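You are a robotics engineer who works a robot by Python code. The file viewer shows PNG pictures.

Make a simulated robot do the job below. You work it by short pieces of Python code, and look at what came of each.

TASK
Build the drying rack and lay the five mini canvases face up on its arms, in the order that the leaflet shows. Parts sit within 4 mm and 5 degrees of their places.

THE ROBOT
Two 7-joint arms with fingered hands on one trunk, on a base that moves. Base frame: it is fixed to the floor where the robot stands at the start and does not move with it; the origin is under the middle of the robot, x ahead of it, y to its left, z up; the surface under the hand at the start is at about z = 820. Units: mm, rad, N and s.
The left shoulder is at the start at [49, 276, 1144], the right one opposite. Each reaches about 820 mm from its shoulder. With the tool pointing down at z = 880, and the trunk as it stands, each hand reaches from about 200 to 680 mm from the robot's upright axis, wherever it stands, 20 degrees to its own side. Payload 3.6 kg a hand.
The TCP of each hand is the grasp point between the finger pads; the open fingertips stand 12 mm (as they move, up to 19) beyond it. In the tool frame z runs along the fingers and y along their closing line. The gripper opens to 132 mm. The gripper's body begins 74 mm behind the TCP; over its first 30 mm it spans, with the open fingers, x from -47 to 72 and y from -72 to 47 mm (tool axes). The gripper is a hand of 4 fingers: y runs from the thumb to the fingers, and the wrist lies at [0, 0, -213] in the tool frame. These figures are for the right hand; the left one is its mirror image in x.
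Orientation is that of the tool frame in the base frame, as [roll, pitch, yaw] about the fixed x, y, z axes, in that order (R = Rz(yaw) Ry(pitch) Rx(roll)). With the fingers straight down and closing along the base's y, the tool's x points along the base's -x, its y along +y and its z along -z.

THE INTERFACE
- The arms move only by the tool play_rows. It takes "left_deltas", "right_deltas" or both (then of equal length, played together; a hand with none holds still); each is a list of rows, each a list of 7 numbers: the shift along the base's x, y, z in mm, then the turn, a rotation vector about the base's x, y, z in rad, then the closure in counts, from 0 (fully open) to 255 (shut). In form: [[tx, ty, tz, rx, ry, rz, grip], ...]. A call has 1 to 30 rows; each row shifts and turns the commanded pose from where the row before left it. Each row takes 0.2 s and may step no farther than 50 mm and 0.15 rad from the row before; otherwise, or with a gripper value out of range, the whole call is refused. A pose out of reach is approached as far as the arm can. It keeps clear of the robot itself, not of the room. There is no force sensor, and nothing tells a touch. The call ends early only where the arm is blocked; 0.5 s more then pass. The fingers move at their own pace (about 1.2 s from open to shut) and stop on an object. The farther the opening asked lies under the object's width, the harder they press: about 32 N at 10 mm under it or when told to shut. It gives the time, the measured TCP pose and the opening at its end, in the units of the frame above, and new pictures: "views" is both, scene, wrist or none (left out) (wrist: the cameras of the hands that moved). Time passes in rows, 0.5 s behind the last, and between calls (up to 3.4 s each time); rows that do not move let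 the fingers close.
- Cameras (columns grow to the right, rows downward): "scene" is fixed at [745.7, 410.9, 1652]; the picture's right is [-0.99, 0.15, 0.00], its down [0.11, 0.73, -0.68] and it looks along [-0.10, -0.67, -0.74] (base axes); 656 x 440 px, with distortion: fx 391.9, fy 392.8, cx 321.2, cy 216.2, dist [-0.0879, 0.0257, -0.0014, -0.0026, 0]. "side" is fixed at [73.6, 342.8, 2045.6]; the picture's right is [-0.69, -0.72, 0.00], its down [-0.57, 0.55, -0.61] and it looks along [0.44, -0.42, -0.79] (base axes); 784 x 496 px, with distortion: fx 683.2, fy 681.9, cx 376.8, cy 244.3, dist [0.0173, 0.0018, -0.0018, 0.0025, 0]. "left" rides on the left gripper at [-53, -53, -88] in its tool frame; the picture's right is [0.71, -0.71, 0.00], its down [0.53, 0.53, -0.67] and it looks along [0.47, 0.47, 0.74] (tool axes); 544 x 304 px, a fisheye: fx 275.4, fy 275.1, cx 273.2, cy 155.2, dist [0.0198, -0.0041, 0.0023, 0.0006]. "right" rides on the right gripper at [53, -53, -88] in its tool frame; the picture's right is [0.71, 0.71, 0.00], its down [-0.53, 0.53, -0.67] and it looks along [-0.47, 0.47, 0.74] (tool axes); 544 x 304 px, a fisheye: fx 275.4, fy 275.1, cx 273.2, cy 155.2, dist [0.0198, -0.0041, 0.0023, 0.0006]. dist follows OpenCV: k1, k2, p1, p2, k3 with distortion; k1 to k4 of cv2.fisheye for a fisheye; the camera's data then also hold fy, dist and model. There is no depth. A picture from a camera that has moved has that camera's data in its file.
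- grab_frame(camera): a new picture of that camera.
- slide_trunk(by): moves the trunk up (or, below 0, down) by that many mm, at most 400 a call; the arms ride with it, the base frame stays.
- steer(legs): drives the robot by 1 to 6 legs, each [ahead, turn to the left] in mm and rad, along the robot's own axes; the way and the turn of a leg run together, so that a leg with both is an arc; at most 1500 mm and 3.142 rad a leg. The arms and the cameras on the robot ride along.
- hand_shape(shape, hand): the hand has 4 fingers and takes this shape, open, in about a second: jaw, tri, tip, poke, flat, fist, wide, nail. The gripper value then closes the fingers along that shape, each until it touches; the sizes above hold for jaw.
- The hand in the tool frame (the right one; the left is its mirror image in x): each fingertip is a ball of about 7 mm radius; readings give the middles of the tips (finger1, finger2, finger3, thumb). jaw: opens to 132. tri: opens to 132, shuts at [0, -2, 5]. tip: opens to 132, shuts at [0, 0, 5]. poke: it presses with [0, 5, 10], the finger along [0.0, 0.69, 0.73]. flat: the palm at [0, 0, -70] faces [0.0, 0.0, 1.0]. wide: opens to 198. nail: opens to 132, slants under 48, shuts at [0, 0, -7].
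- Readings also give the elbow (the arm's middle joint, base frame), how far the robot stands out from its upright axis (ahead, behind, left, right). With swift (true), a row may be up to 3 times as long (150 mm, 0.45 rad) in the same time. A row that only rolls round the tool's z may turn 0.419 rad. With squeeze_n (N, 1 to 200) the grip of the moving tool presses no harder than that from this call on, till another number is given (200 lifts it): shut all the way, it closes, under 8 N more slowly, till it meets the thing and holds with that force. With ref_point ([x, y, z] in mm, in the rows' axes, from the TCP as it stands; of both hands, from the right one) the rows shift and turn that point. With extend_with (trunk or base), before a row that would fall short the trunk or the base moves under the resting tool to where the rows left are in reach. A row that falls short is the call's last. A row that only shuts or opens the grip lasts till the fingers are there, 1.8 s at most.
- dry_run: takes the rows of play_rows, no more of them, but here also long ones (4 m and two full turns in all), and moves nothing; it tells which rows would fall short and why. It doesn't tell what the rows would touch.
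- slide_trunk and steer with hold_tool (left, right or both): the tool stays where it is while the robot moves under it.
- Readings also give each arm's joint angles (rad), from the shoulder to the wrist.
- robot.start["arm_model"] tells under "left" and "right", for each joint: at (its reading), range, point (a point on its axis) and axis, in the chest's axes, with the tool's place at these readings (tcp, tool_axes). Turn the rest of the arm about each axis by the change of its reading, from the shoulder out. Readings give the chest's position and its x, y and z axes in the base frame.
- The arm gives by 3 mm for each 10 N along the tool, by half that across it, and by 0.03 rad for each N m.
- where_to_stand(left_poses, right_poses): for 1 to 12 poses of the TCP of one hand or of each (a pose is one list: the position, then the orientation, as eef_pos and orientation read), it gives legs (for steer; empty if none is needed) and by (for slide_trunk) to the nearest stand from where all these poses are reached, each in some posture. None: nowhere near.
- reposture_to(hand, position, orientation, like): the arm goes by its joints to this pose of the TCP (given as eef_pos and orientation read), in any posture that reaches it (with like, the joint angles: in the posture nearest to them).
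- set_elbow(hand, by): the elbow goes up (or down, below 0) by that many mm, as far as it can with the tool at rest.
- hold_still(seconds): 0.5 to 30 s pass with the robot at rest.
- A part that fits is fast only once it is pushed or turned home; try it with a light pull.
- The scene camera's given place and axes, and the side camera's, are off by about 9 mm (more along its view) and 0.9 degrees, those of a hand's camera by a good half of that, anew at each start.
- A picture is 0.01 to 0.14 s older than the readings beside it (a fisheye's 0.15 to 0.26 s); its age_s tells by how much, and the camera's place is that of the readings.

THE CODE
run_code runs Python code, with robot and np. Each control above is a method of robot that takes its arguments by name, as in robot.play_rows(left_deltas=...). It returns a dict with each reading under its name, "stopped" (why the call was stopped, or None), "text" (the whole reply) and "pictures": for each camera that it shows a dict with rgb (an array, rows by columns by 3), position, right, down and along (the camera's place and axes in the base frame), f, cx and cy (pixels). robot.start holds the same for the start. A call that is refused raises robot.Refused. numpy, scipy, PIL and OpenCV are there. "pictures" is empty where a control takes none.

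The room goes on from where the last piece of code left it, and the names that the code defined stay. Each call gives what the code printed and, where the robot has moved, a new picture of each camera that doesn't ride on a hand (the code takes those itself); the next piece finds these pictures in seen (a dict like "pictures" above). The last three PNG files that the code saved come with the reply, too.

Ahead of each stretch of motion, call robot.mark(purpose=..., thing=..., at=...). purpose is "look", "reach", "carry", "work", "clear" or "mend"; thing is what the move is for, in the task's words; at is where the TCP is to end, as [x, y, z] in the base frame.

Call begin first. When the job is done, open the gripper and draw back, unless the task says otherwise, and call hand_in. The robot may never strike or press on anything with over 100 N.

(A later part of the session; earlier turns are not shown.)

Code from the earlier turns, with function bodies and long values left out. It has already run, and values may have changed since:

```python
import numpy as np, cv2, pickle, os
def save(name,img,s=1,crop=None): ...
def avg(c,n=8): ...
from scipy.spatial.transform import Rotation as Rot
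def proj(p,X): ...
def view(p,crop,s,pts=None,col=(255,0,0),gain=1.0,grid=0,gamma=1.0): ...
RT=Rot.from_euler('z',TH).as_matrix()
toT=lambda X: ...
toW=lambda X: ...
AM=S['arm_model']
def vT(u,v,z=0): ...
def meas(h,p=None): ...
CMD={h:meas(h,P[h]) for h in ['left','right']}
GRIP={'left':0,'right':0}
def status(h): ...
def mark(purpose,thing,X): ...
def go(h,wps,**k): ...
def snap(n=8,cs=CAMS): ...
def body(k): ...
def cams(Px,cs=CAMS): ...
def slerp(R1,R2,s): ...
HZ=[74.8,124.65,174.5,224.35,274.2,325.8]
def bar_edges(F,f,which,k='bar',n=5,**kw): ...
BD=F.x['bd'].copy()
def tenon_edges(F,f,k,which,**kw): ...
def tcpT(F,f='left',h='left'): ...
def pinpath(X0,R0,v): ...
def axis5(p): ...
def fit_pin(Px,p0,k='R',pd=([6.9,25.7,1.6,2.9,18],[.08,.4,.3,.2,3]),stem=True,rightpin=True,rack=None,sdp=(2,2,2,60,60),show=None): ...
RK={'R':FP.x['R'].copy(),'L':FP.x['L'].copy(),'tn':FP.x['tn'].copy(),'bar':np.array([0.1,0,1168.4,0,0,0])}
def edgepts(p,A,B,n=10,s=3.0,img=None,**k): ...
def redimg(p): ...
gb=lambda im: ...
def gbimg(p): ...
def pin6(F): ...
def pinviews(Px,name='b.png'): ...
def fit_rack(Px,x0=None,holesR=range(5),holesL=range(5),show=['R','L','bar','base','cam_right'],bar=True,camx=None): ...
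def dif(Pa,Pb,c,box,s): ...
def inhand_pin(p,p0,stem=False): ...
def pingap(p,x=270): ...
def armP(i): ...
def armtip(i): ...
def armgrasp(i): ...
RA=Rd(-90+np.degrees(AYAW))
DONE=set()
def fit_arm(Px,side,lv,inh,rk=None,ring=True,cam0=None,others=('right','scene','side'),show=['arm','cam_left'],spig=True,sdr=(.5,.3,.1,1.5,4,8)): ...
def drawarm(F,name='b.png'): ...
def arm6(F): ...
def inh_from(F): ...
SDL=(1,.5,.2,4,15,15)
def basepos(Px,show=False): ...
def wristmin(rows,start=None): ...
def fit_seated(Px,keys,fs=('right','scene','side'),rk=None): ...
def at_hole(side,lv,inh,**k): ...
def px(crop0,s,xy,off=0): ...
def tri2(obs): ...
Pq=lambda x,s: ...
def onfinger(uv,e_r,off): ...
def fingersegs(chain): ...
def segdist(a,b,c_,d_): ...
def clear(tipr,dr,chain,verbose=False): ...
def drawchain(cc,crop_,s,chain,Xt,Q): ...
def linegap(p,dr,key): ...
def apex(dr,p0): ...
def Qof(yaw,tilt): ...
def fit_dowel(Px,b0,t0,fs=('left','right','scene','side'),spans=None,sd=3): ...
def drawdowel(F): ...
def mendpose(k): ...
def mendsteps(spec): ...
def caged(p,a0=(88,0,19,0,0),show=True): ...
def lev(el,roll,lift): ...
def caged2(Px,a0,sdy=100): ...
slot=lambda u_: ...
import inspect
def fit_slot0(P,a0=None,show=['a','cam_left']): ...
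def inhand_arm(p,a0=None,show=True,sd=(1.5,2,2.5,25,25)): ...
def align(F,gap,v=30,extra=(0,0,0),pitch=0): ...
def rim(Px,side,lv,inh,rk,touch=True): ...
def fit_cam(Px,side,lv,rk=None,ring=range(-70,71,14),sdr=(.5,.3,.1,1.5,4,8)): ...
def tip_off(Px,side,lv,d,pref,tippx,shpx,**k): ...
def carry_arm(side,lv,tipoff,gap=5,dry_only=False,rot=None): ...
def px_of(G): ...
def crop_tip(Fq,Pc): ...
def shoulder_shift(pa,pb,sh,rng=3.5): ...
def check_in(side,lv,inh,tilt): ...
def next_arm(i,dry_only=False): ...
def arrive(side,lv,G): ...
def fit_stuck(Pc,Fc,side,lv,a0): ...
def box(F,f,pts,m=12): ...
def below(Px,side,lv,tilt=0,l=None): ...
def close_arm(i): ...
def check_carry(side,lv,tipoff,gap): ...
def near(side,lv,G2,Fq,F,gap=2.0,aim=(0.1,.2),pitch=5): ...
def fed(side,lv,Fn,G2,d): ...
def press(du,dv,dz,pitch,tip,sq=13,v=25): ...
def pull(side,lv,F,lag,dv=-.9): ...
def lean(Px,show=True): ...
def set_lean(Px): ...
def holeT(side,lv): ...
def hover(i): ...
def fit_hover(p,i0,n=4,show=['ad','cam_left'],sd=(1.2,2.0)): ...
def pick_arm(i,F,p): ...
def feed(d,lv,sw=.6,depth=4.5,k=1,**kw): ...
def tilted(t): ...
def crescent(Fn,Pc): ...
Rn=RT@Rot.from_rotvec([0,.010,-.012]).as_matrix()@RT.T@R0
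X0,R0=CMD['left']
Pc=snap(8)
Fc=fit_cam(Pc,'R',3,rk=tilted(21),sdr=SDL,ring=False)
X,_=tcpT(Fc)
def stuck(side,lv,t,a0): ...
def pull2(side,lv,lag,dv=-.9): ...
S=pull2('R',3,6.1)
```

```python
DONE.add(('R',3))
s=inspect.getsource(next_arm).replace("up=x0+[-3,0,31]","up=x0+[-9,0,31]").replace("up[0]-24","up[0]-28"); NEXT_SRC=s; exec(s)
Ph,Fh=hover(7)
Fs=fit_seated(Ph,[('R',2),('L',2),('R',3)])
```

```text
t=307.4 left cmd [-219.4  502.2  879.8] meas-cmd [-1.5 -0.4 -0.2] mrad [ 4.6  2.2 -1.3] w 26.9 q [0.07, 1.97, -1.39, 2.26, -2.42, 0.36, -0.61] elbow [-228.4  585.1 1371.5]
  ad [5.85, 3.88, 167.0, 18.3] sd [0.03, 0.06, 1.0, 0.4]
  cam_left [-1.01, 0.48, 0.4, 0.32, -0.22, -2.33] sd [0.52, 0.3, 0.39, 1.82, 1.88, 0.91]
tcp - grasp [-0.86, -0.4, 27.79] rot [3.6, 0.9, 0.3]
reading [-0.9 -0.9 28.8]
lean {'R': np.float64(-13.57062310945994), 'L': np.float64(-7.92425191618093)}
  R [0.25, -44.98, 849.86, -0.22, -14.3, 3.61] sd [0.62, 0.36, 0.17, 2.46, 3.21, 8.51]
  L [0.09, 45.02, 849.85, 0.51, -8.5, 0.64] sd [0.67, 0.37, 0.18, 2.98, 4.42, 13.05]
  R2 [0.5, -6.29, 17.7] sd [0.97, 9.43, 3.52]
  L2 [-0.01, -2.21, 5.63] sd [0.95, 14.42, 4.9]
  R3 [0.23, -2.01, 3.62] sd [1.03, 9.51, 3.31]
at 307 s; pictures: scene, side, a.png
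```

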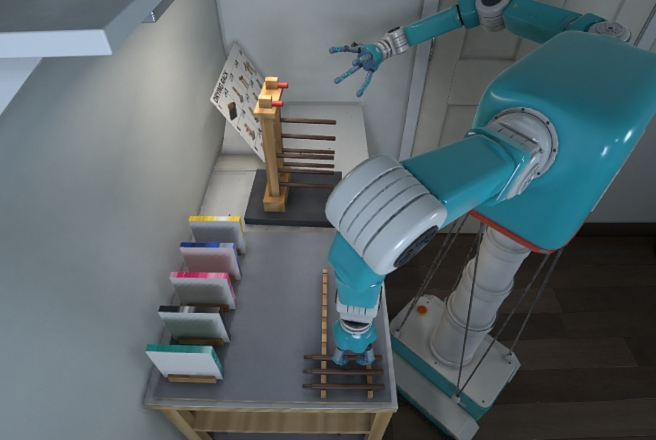

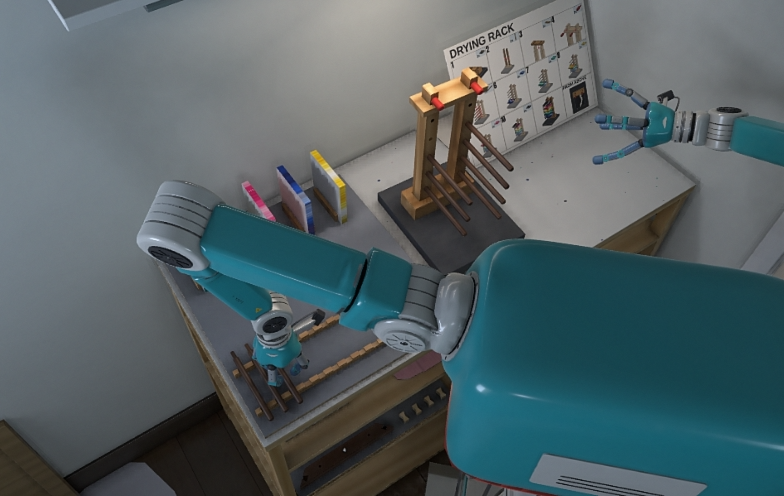

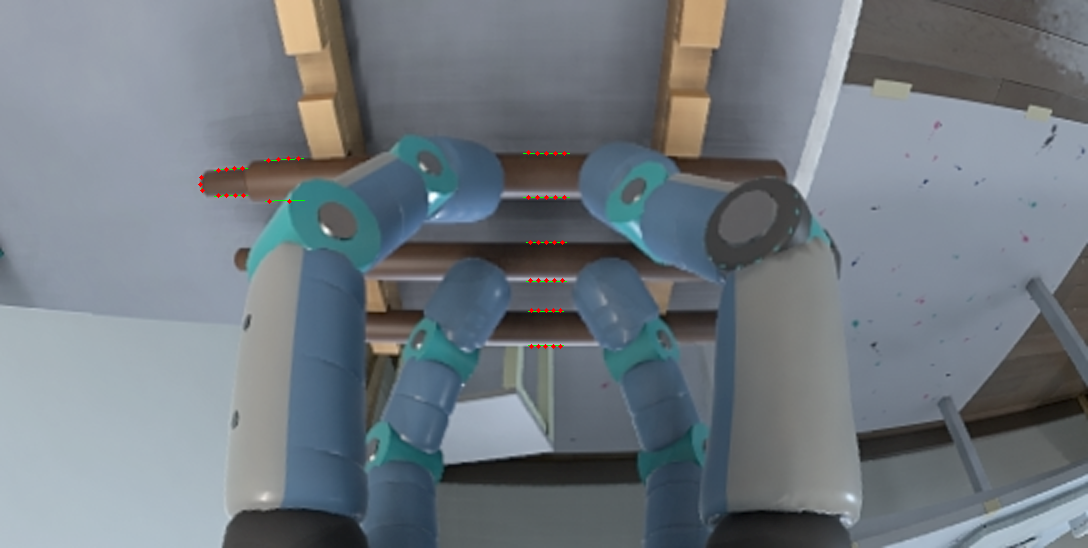

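```python
s=inspect.getsource(close_arm).replace("squeeze_n=8","squeeze_n=6").replace("n=2,","n=3,"); exec(s)
def pick_arm(i,F,p):
    X0,R0=CMD['left']; rd=toT(meas('left',p)[0])-armgrasp(i); off=F.off*.6+rd*.4
    go('left',[(X0+vT(-(off[0]+.5)*.6,-off[1]*.7-.3,-off[2]+1.6),RA,GRIP['left'])],v=70)
    return close_arm(i)
G=pick_arm(7,Fh,Ph['left'])
p3=avg('left',6); G1=inhand_arm(p3,a0=G.x['arm']); G1.p=p3; a=G1.x['arm']; print(a[2]-a[0]*a[4]*1e-3)
```

```text
tcp - grasp [0.51, -0.85, 2.17] rot [4.6, 1.1, 1.9]
reading [-0.6  0.3  1.1] both [ 0.1 -0.4  1.7]
t=309.9 left cmd [-219.2  502.3  853.2] meas-cmd [-1.1 -0.6 -1.2] mrad [ 6.  -0.3  0. ] w 15.6 q [0.06, 1.87, -1.39, 2.19, -2.47, 0.38, -0.57] elbow [-222.   590.1 1343.9]
  arm [100.04, 0.5, -3.34, 0.44, 0.95] sd [0.56, 0.52, 0.59, 7.53, 8.44]
axis height in hand -3.43
  arm [99.99, 0.45, -3.29, -0.27, 1.61] sd [0.57, 0.52, 0.6, 7.59, 8.53]
-3.449039825672019
at 310 s; pictures: scene, side, a.png
```

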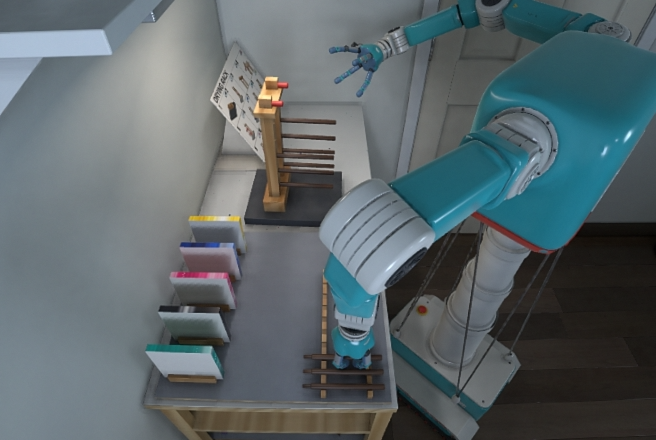

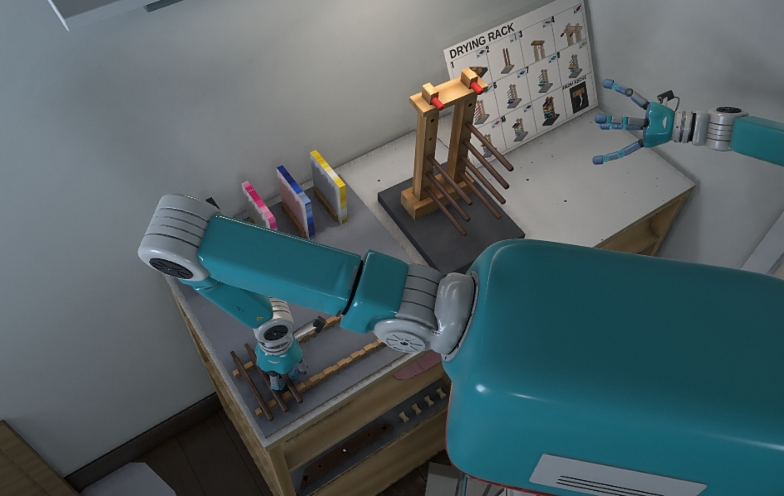

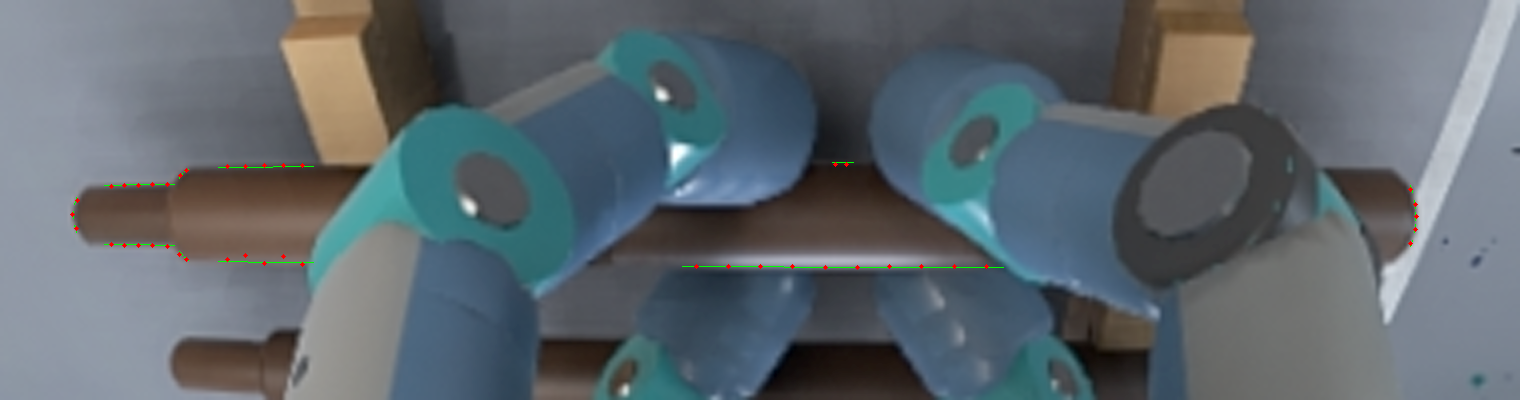

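```python
G=G1; tipoff=G.x['arm'][:3]+np.array([-3.0,0,-1.2])
carry_arm('L',3,tipoff,gap=8.5)
G2,Fq,F=arrive('L',3,G)
```

```text
t=314.7 left cmd [-122.    44.6 1078.6] meas-cmd [-1.6 -0.8 -1. ] mrad [2.8 2.5 6.3] w 15.6 q [1.16, 0.96, -0.96, 1.75, -1.67, 1.71, -0.64] elbow [-113.2  330.5 1257.8]
  arm [100.96, 0.72, -3.8, 5.79, -4.15] sd [0.53, 0.49, 0.56, 7.22, 8.13]
shift [0. 0.] 0.0 hole [-16.32, 45.0, 1074.08] tcp [-123.78, 44.47, 1076.69] tip-hole [-7.0, 0.42, -0.94] if touching [-0.0, 6.08, -7.35] L [-0.1, -6.6, 4.6]
hole [-16.25, 44.9, 1074.08] tip-hole [-6.72, 0.62, -1.15] (pred [-6.59, 0.91, -1.38] ) tcp [-123.7, 44.2, 1076.6] L [0.2, 45.0, 849.8, -0.0, -6.6, 5.9]
[100.8   0.6  -3.6   3.7  -1.1] arm yaw/pitch [11. -2.]
at 315 s; pictures: scene, side, b.png, a.png
```

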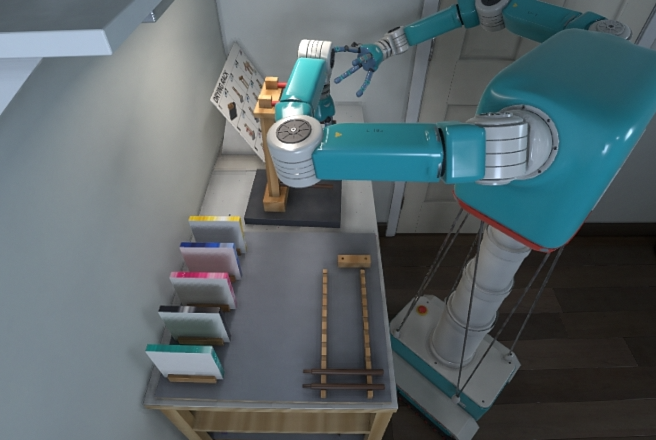

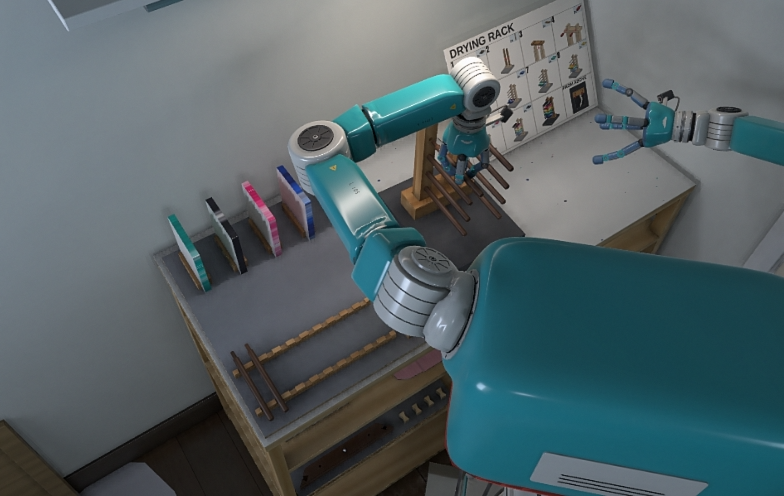

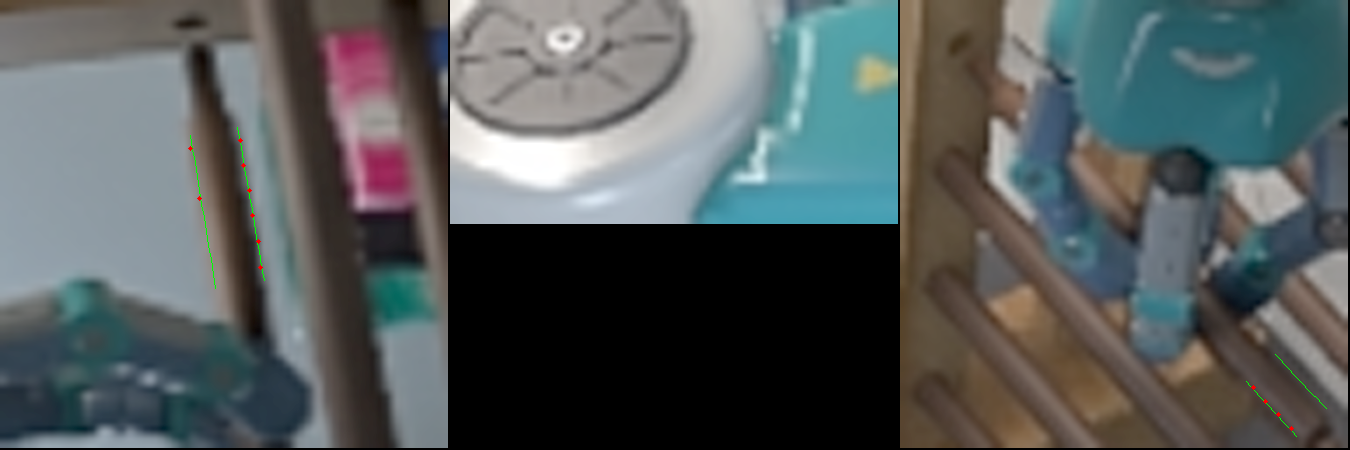

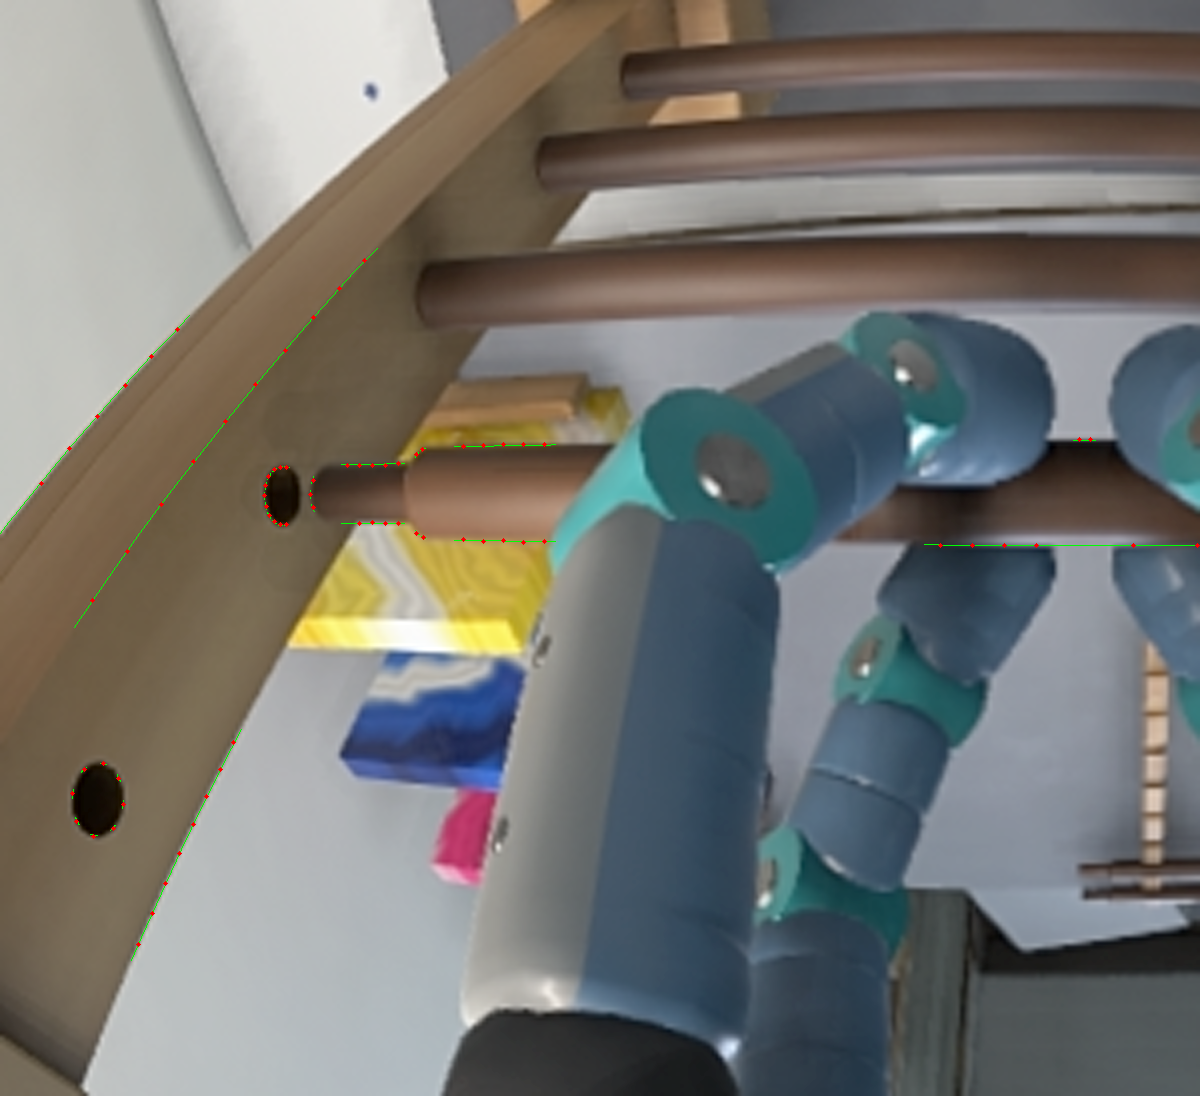

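```python
Fn=near('L',3,G2,Fq,F,gap=2.3,aim=(-.2,.4),pitch=4)
```

```text
t=316.0 left cmd [-117.4   44.5 1080.3] meas-cmd [-1.4 -0.6 -0.7] mrad [3.4 1.3 3.3] w 16.0 q [1.16, 0.97, -0.96, 1.74, -1.67, 1.71, -0.66] elbow [-111.6  333.8 1257.7]
shift [-0.8  0.9] 0.179 hole [-16.41, 45.1, 1074.08] tcp [-119.28, 44.61, 1078.51] tip-hole [-2.0, -0.16, 1.31] if touching [0.0, 1.43, -0.5] L [-0.3, -6.6, 2.9]
crescent px [3.3, 2.6, 2.4, 2.5, 3.3] D 100.87
at 316 s; pictures: scene, side, c.png
```

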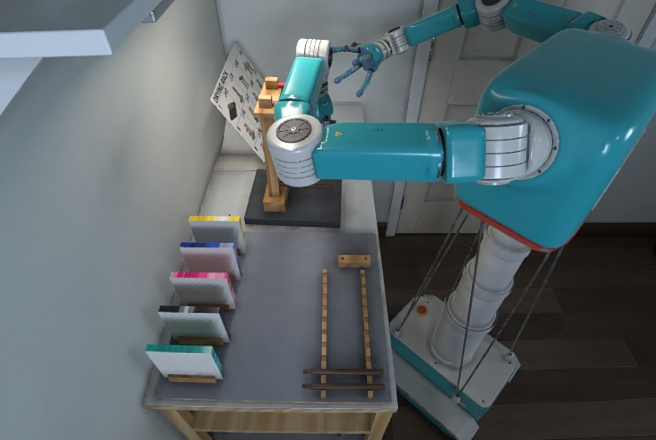

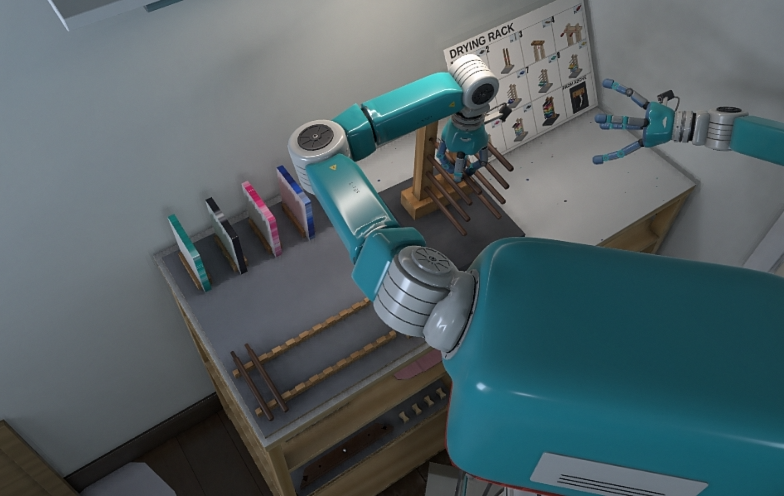

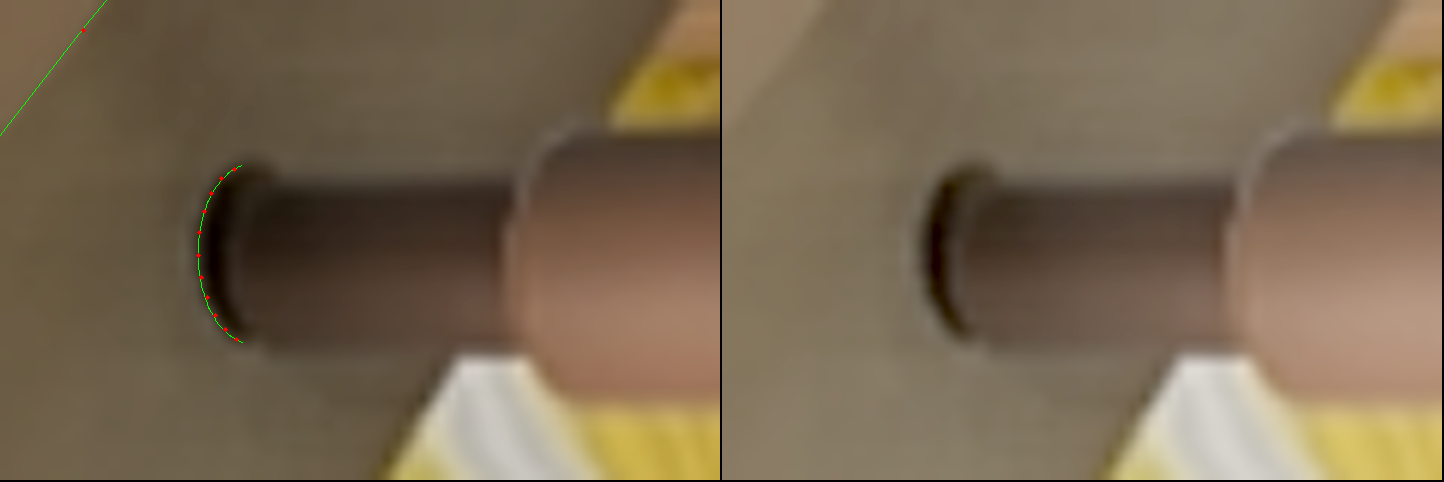

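```python
def feed(d,lv,sw=1.1,**kw):
    X0,R0=CMD['left']; s=np.array([0,-.63,.77])*sw; a=-np.asarray(d,float)
    mark('work','an arm',X0+vT(*(a+[18,0,0])))
    go('left',[(X0+vT(*(a+s+[.6,0,0])),R0,255,8),(X0+vT(*(a-s+[3.8,0,.2])),R0,255,4.5),(X0+vT(*(a+[7,0,.2])),R0,255,10)],**kw); status('left')
def fed(side,lv,Fn,G2,d,**kw):
    feed(d,lv,**kw); Pc=snap(8); TP,SP=px_of(G2); l=lean(Pc)[side]
    best=None
    for t in ([l] if l is not None else [-3,8,19]):
        Fc=fit_cam(Pc,side,lv,rk=tilted(t),sdr=SDL); e=abs(Fc.x[side][4]-t)+abs(Fc.H[1]-holeT(side,lv)[1])*5
        if best is None or e<best[0]: best=(e,Fc.x[side][4])
    Fq=tip_off(Pc,side,lv,Fn.D-.2,G2.p,TP,SP,sdr=SDL,rk=tilted(best[1])); crop_tip(Fq,Pc); Fq.P=Pc; return Fq
Fq=fed('L',3,Fn,G2,[-2,-.25,1.35])
```

```text
t=318.5 left cmd [-108.4   44.7 1079.2] meas-cmd [-1.6 -0.3 -0.2] mrad [2.9 1.6 3. ] w 16.1 q [1.16, 0.97, -0.96, 1.71, -1.67, 1.71, -0.69] elbow [-114.8  330.8 1257.3]
lean {'R': None, 'L': None}
shift [-0.6  0.2] 0.09 hole [-13.69, 45.24, 1074.26] tcp [-110.17, 45.13, 1077.76] tip-hole [4.18, -0.13, -0.02] if touching [0.0, -3.46, 3.77] L [-1.6, 6.0, 3.8]
at 319 s; pictures: scene, side, c.png
```

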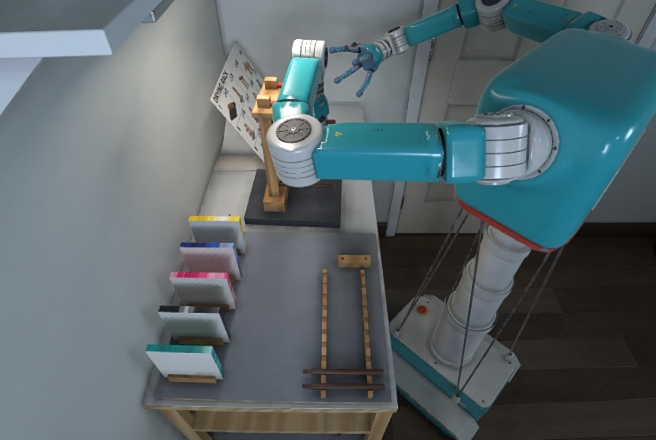

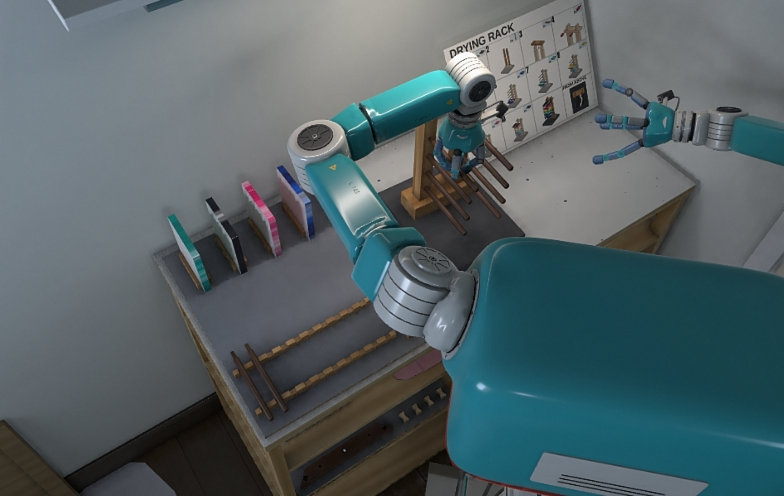

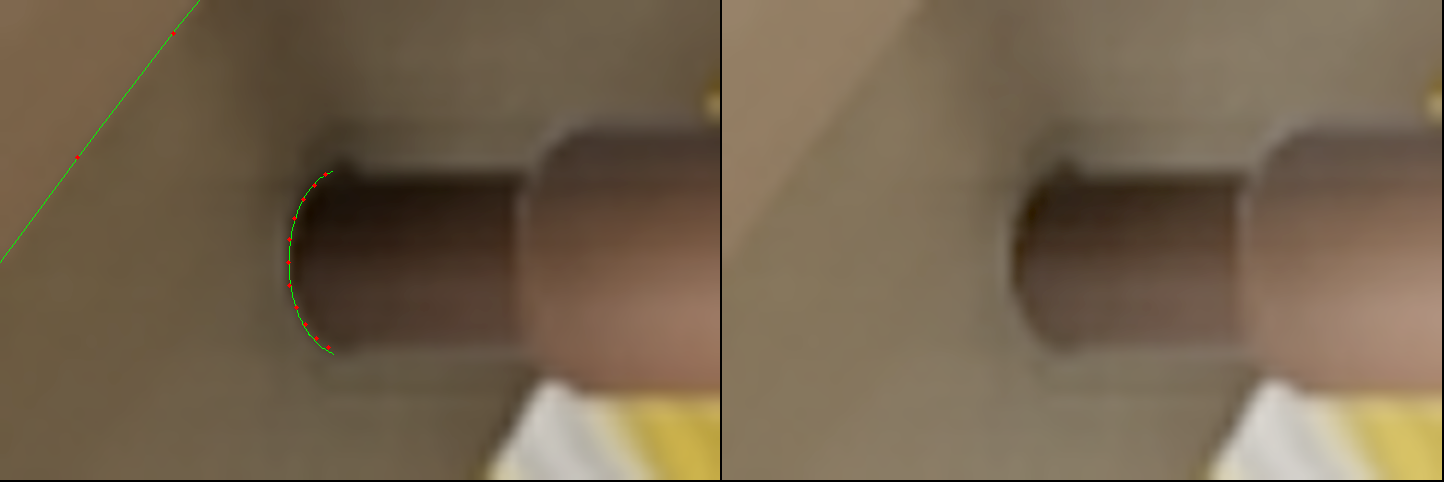

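```python
press(22.3,.4,.6,17,Fq.tip,sq=9)
S=stuck('L',3,20,[18,0,-20])
```

```text
t=320.4 left cmd [ -86.    45.1 1081.5] meas-cmd [-6.  -0.7 -0.8] mrad [ 2.7  0.1 -0.4] w 15.8 q [1.17, 0.97, -0.96, 1.63, -1.66, 1.7, -0.77] elbow [-110.   330.2 1259.2]
  s [17.7, 8.58, -33.81] sd [0.38, 3.46, 3.72]
post [0.2, 45.0, 849.9, 0.4, 19.1, 0.9] hole [-10.5, 44.9, 1074.5] tcp [-92.9, 44.4, 1079.8] arm at grip [-93.2, 44.0, 1077.2] base [0.2, 0.9, -1.3]
at 320 s; pictures: scene, side, a.png
```

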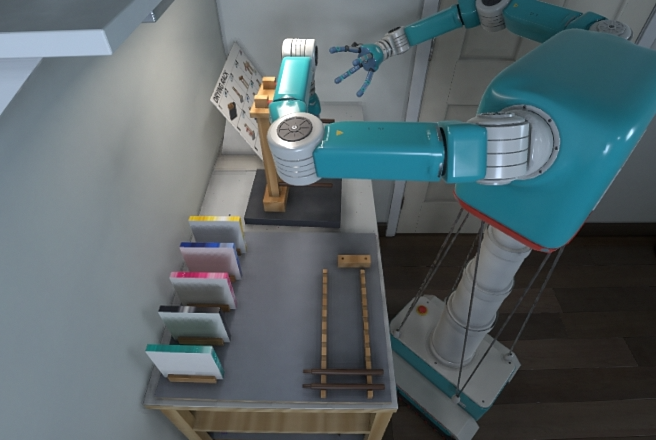

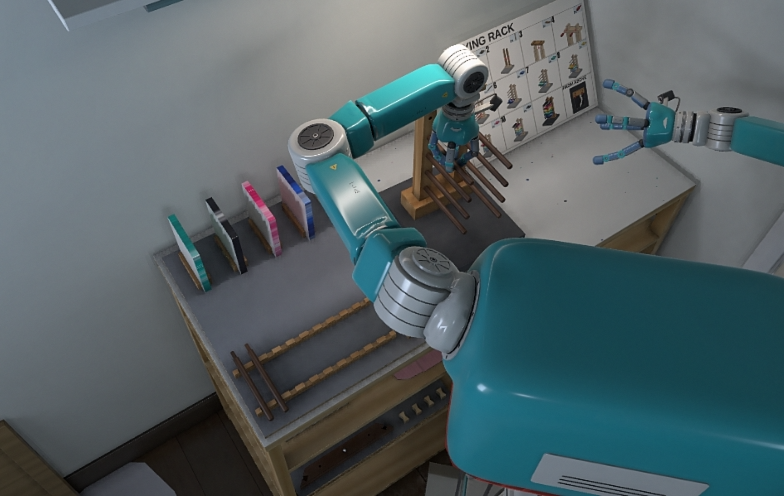

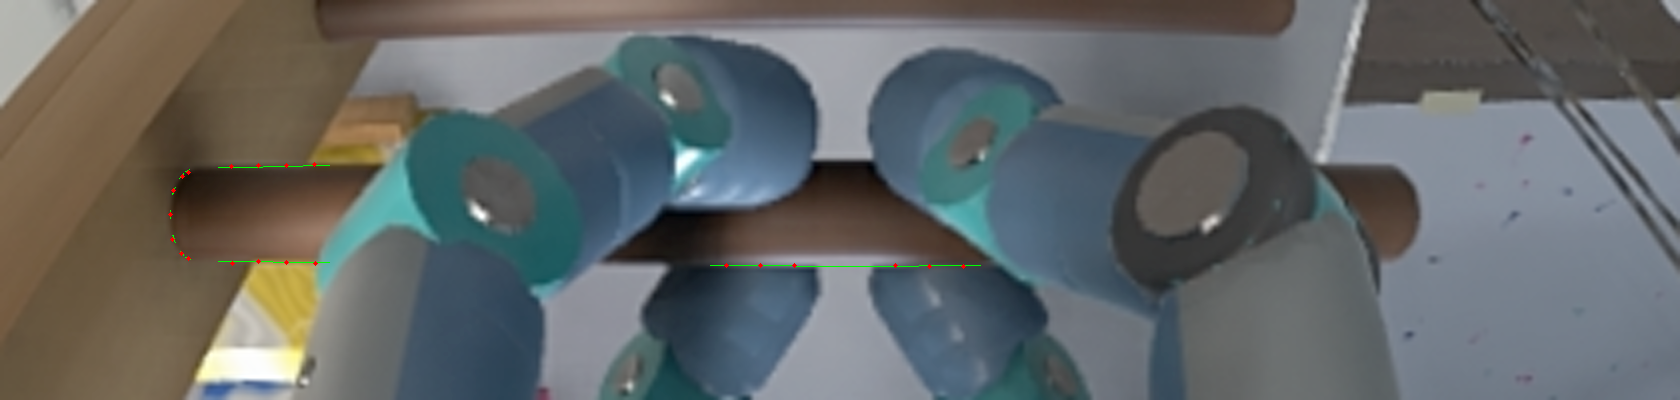

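```python
S=pull2('L',3,6.3,dv=-.2)
```

```text
t=321.9 left cmd [-102.3   44.9 1077.9] meas-cmd [ 0.5 -1.  -0.3] mrad [2.6 2.4 6.2] w 15.9 q [1.16, 0.97, -0.96, 1.69, -1.68, 1.7, -0.71] elbow [-114.4  330.7 1260.1]
  s [17.83, -1.03, 11.16] sd [0.38, 3.56, 3.85]
post [0.4, 45.1, 849.9, -1.3, -18.8, 3.7] hole [-18.9, 45.3, 1073.9] tcp [-102.3, 44.6, 1076.6] arm at grip [-102.5, 45.3, 1073.0] base [0.1, 0.9, -3.1]
at 322 s; pictures: scene, side, a.png
```

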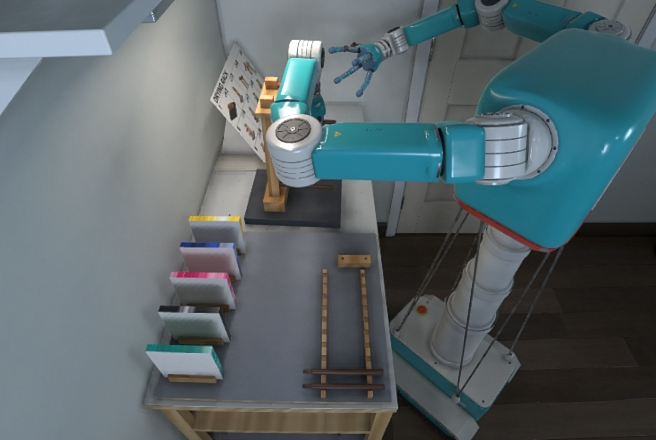

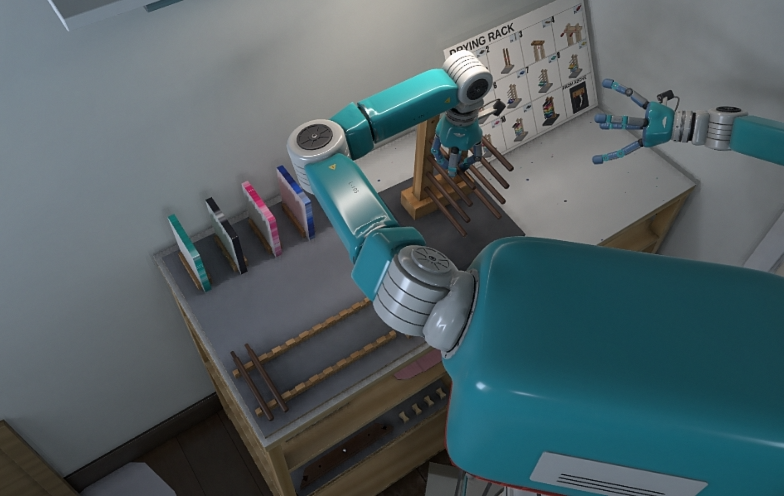

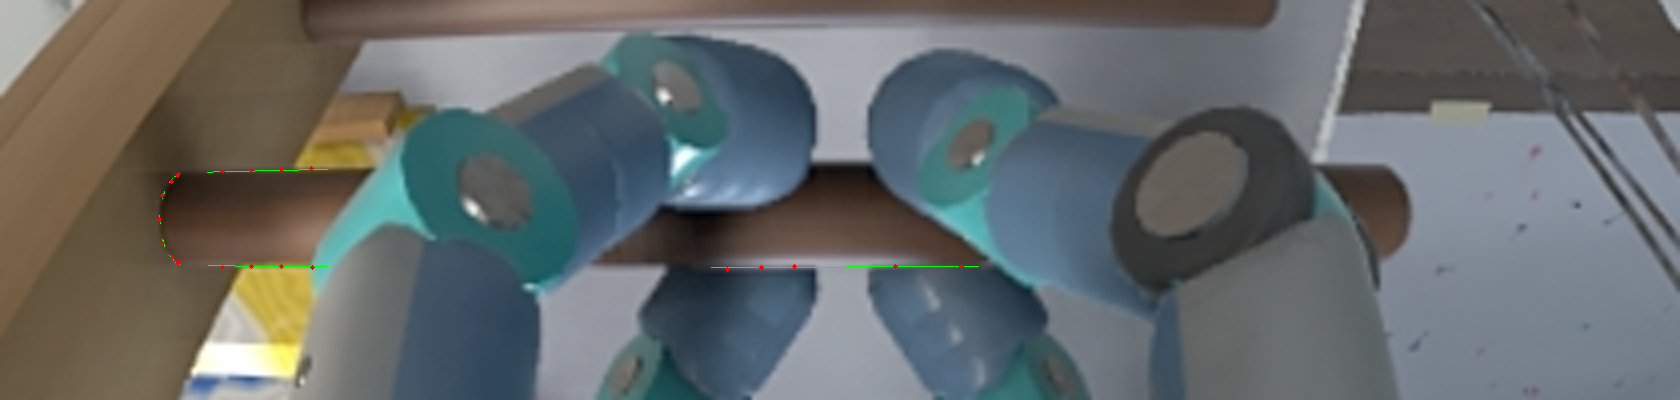

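```python
DONE.add(('L',3)); print(AM['left']['range'])
Ph,Fh=hover(8)
Fs=fit_seated(Ph,[('L',2),('R',3),('L',3)])
```

```text
[[-1.15192, 2.96706], [-0.40143, 2.56563], [-2.56563, 2.56563], [0.03491, 2.51327], [-2.86234, 2.86234], [-2.00713, 2.00713], [-3.00197, 3.00197]]
t=327.0 left cmd [-220.7  533.2  879.8] meas-cmd [-3.1  1.2 -1.4] mrad [-3.2  0.8 -2.6] w 27.7 q [0.06, 1.98, -1.47, 2.19, -2.54, 0.25, -0.55] elbow [-233.   584.9 1377.1]
  ad [5.83, 3.89, 167.0, 18.3] sd [0.04, 0.06, 1.0, 0.4]
  cam_left [-0.4, -0.37, -2.75, -0.65, 0.12, -2.82] sd [0.55, 0.31, 0.5, 1.88, 1.88, 0.92]
tcp - grasp [-2.7, -1.04, 28.69] rot [-3.2, -1.2, 0.2]
reading [-2.5  0.7 27.6]
lean {'R': np.float64(-12.778613226939296), 'L': np.float64(-12.741524806909677)}
  R [0.05, -44.99, 849.85, 0.5, -13.58, 0.26] sd [0.62, 0.37, 0.17, 2.56, 3.25, 8.93]
  L [0.12, 45.06, 849.82, 0.18, -14.5, -0.43] sd [0.67, 0.37, 0.17, 2.63, 4.32, 11.99]
  L2 [0.06, -8.23, -0.24] sd [0.94, 12.85, 4.77]
  R3 [-0.06, 2.84, 5.63] sd [1.04, 10.69, 3.49]
  L3 [0.29, 5.94, 13.67] sd [1.02, 12.84, 4.75]
at 327 s; pictures: scene, side, a.png
```

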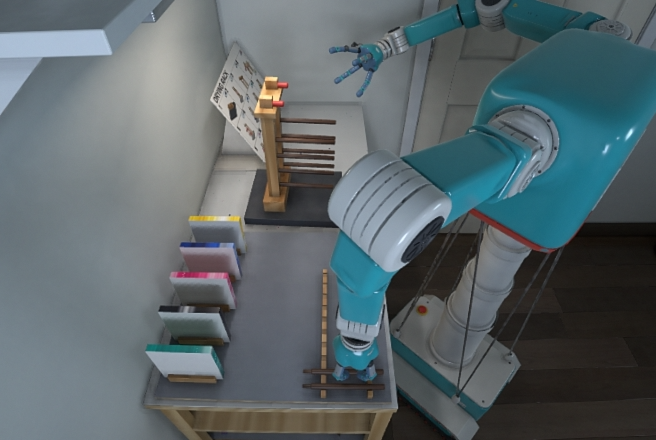

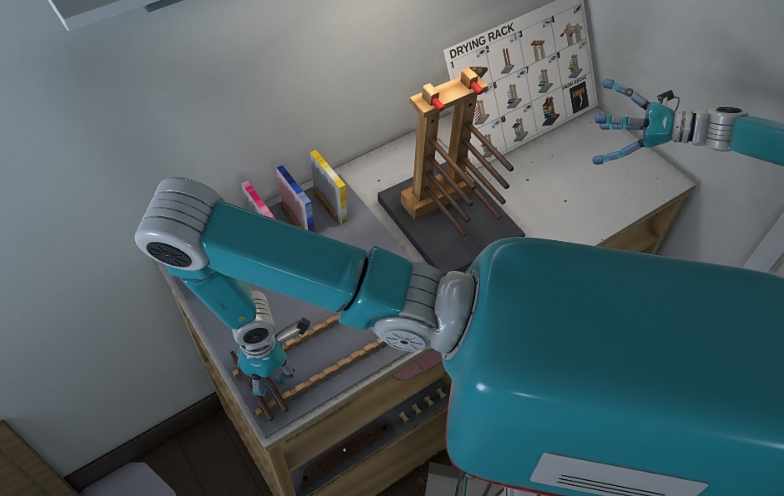

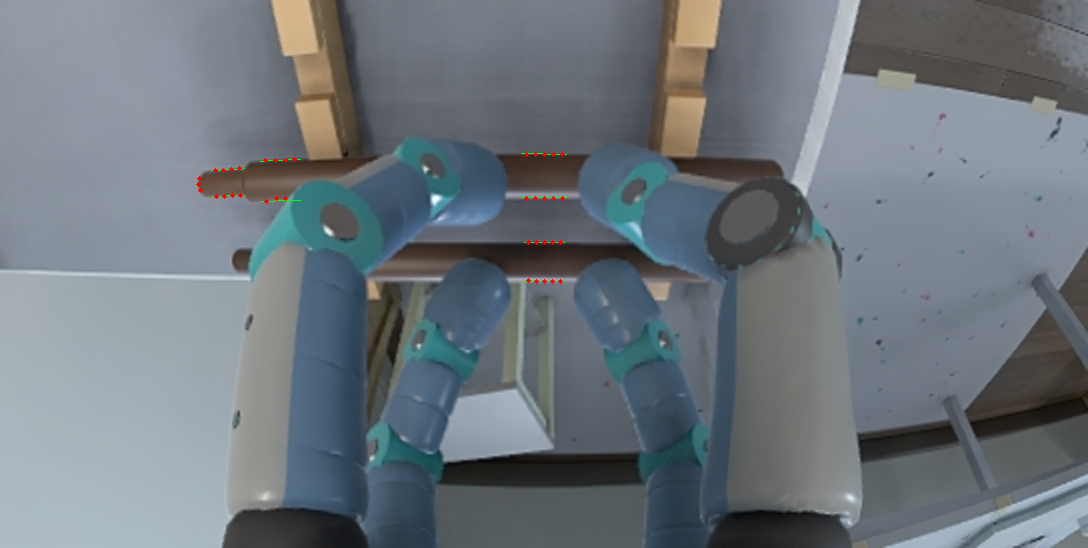

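```python
G=pick_arm(8,Fh,Ph['left'])
p3=avg('left',6); G1=inhand_arm(p3,a0=G.x['arm']); G1.p=p3; a=G1.x['arm']; print(a[2]-a[0]*a[4]*1e-3)
G=G1; tipoff=G.x['arm'][:3]+np.array([-2.0,0,-1.5]); print(holeT('R',4))
carry_arm('R',4,tipoff,gap=9,dry_only=True)
```

```text
tcp - grasp [0.71, 0.55, 0.13] rot [-2.0, -3.2, -2.3]
reading [0.5 0.6 1.3] both [0.6 0.6 0.6]
t=329.4 left cmd [-219.4  533.1  853.1] meas-cmd [-1.3  1.1 -0.9] mrad [-2.2 -0.3 -3.8] w 17.6 q [0.06, 1.89, -1.47, 2.12, -2.57, 0.27, -0.52] elbow [-224.7  589.8 1350. ]
  arm [99.42, 0.84, -4.65, 10.69, -9.95] sd [0.55, 0.51, 0.59, 7.48, 8.47]
axis height in hand -3.66
  arm [99.49, 0.91, -4.72, 11.78, -11.04] sd [0.55, 0.51, 0.59, 7.48, 8.45]
-3.6263522009463083
[ -18.2  -45.  1124. ]
21 every row is in reach 263
0 [[-219.0, 533.0, 853.0]]
1 [[-219.0, 533.0, 858.0]]
2 [[-218.0, 529.0, 874.0]]
3 [[-213.0, 507.0, 899.0]]
4 [[-203.0, 469.0, 926.0]]
5 [[-193.0, 430.0, 954.0]]
6 [[-183.0, 391.0, 981.0]]
7 [[-174.0, 350.0, 1007.0]]
8 [[-169.0, 307.0, 1030.0]]
9 [[-165.0, 263.0, 1052.0]]
10 [[-161.0, 219.0, 1074.0]]
11 [[-156.0, 176.0, 1095.0]]
12 [[-152.0, 132.0, 1117.0]]
13 [[-148.0, 93.0, 1130.0]]
14 [[-145.0, 58.0, 1132.0]]
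15 [[-143.0, 25.0, 1132.0]]
16 [[-140.0, -9.0, 1131.0]]
17 [[-137.0, -35.0, 1130.0]]
18 [[-133.0, -45.0, 1130.0]]
19 [[-129.0, -46.0, 1130.0]]
20 [[-126.0, -46.0, 1130.0]]
21 [[-125.0, -46.0, 1130.0]]
at 329 s; pictures: scene, side, a.png
```

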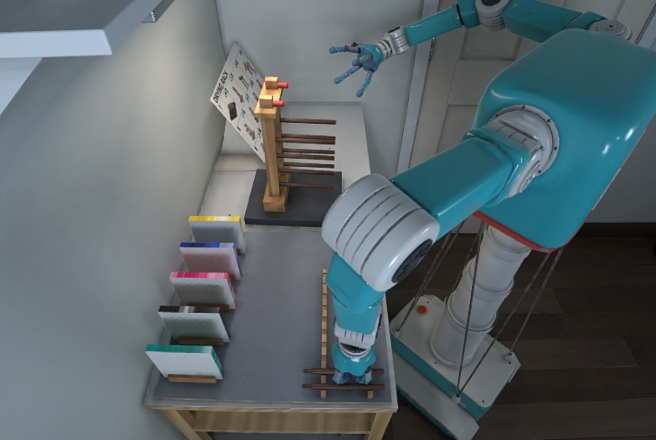

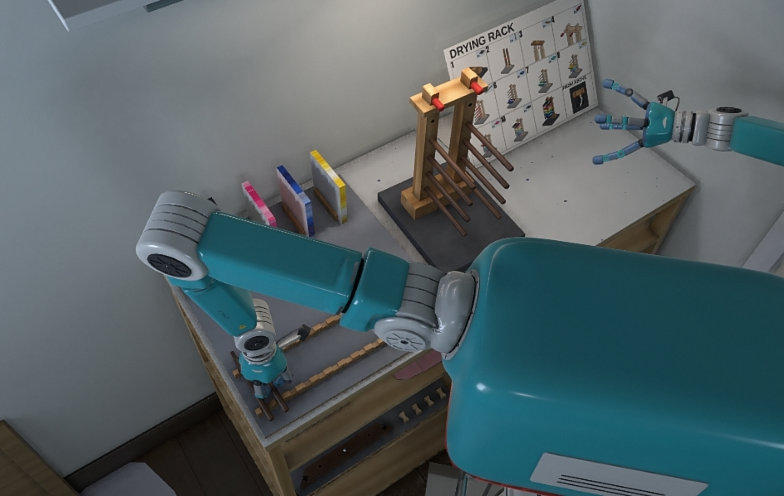

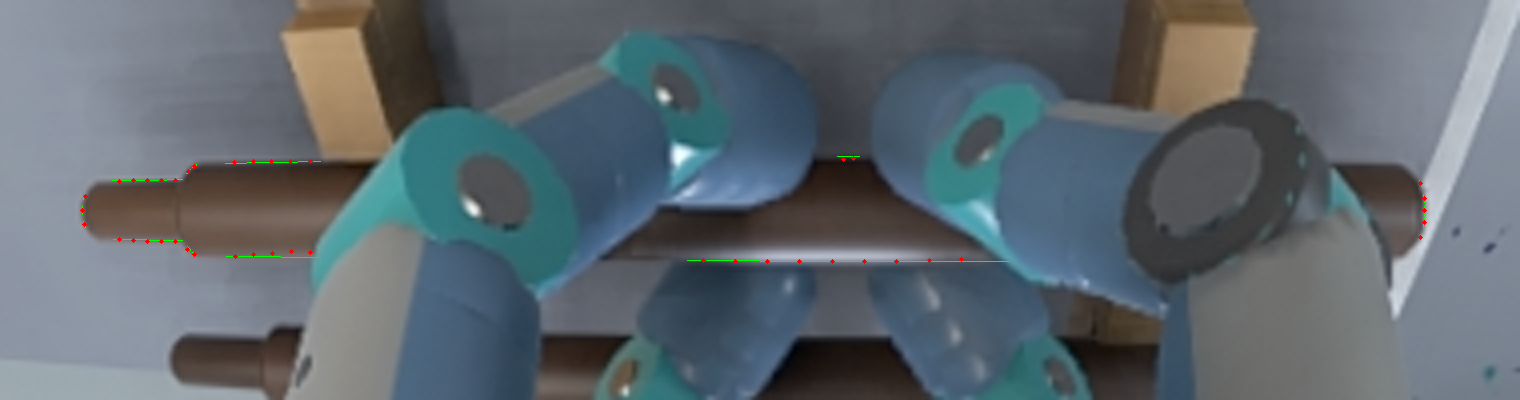

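```python
carry_arm('R',4,tipoff,gap=9)
Pc=snap(8); G2=inhand_arm(Pc['left'],a0=G.x['arm']); G2.p=Pc['left']
c=cams(Pc,['left'])['left']; x={k:RK[k] for k in 'LR'}
pts=[body('R')(x,(a,b,h)) for a,b in ((-15,15),(-15,-15),(15,-15)) for h in (174,200,224,250,274,290,304)]+[body('R')(x,(-15,0,HZ[4]))]
save('a.png',view(Pc['left'],(0,30,300,304),4,pts=proj(c,np.array([toW(p) for p in pts])))); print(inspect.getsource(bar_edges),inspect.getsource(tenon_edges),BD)
```

```text
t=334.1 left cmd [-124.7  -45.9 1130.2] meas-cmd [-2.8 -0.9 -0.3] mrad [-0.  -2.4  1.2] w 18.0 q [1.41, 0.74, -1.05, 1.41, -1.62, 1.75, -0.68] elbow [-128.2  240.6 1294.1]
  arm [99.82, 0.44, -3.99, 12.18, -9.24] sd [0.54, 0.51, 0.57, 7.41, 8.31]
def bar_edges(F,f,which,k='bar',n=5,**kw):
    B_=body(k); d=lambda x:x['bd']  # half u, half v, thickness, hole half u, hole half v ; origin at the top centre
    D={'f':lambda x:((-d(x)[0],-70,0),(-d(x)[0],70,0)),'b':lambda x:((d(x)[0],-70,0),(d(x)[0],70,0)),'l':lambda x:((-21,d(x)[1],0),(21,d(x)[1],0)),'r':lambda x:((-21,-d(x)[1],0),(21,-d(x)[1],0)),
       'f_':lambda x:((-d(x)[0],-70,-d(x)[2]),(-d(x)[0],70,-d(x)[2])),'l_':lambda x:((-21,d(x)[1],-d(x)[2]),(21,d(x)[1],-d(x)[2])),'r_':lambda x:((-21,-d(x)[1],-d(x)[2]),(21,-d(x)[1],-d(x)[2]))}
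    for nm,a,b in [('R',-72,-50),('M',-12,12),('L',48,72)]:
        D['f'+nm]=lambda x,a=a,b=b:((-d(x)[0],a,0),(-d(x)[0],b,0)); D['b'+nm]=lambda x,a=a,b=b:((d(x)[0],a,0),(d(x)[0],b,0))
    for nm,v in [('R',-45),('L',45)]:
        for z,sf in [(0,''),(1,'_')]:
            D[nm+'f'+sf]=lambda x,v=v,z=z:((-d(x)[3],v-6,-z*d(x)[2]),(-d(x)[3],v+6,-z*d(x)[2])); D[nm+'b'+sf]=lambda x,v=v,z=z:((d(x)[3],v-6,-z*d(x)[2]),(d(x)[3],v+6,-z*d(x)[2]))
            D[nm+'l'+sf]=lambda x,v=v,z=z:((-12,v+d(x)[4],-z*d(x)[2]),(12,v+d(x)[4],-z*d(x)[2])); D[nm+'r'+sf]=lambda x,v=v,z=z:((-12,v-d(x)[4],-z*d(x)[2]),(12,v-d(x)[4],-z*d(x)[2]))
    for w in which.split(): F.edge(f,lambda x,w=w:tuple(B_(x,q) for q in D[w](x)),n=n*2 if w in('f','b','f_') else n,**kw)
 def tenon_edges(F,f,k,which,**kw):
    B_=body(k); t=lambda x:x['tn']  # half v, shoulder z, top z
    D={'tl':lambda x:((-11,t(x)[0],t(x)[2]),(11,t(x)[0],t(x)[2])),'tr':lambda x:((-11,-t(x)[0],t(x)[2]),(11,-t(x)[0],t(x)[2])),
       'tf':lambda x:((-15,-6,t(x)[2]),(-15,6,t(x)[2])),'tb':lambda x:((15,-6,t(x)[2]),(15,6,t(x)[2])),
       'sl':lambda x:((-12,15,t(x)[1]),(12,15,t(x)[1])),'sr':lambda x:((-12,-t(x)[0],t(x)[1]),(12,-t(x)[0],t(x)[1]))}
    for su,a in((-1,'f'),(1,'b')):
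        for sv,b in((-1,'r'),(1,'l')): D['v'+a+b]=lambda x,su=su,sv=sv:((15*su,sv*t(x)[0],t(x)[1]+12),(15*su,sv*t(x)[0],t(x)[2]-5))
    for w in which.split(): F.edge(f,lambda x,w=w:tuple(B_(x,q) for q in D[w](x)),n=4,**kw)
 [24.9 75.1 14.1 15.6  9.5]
at 334 s; pictures: scene, side, a.png
```

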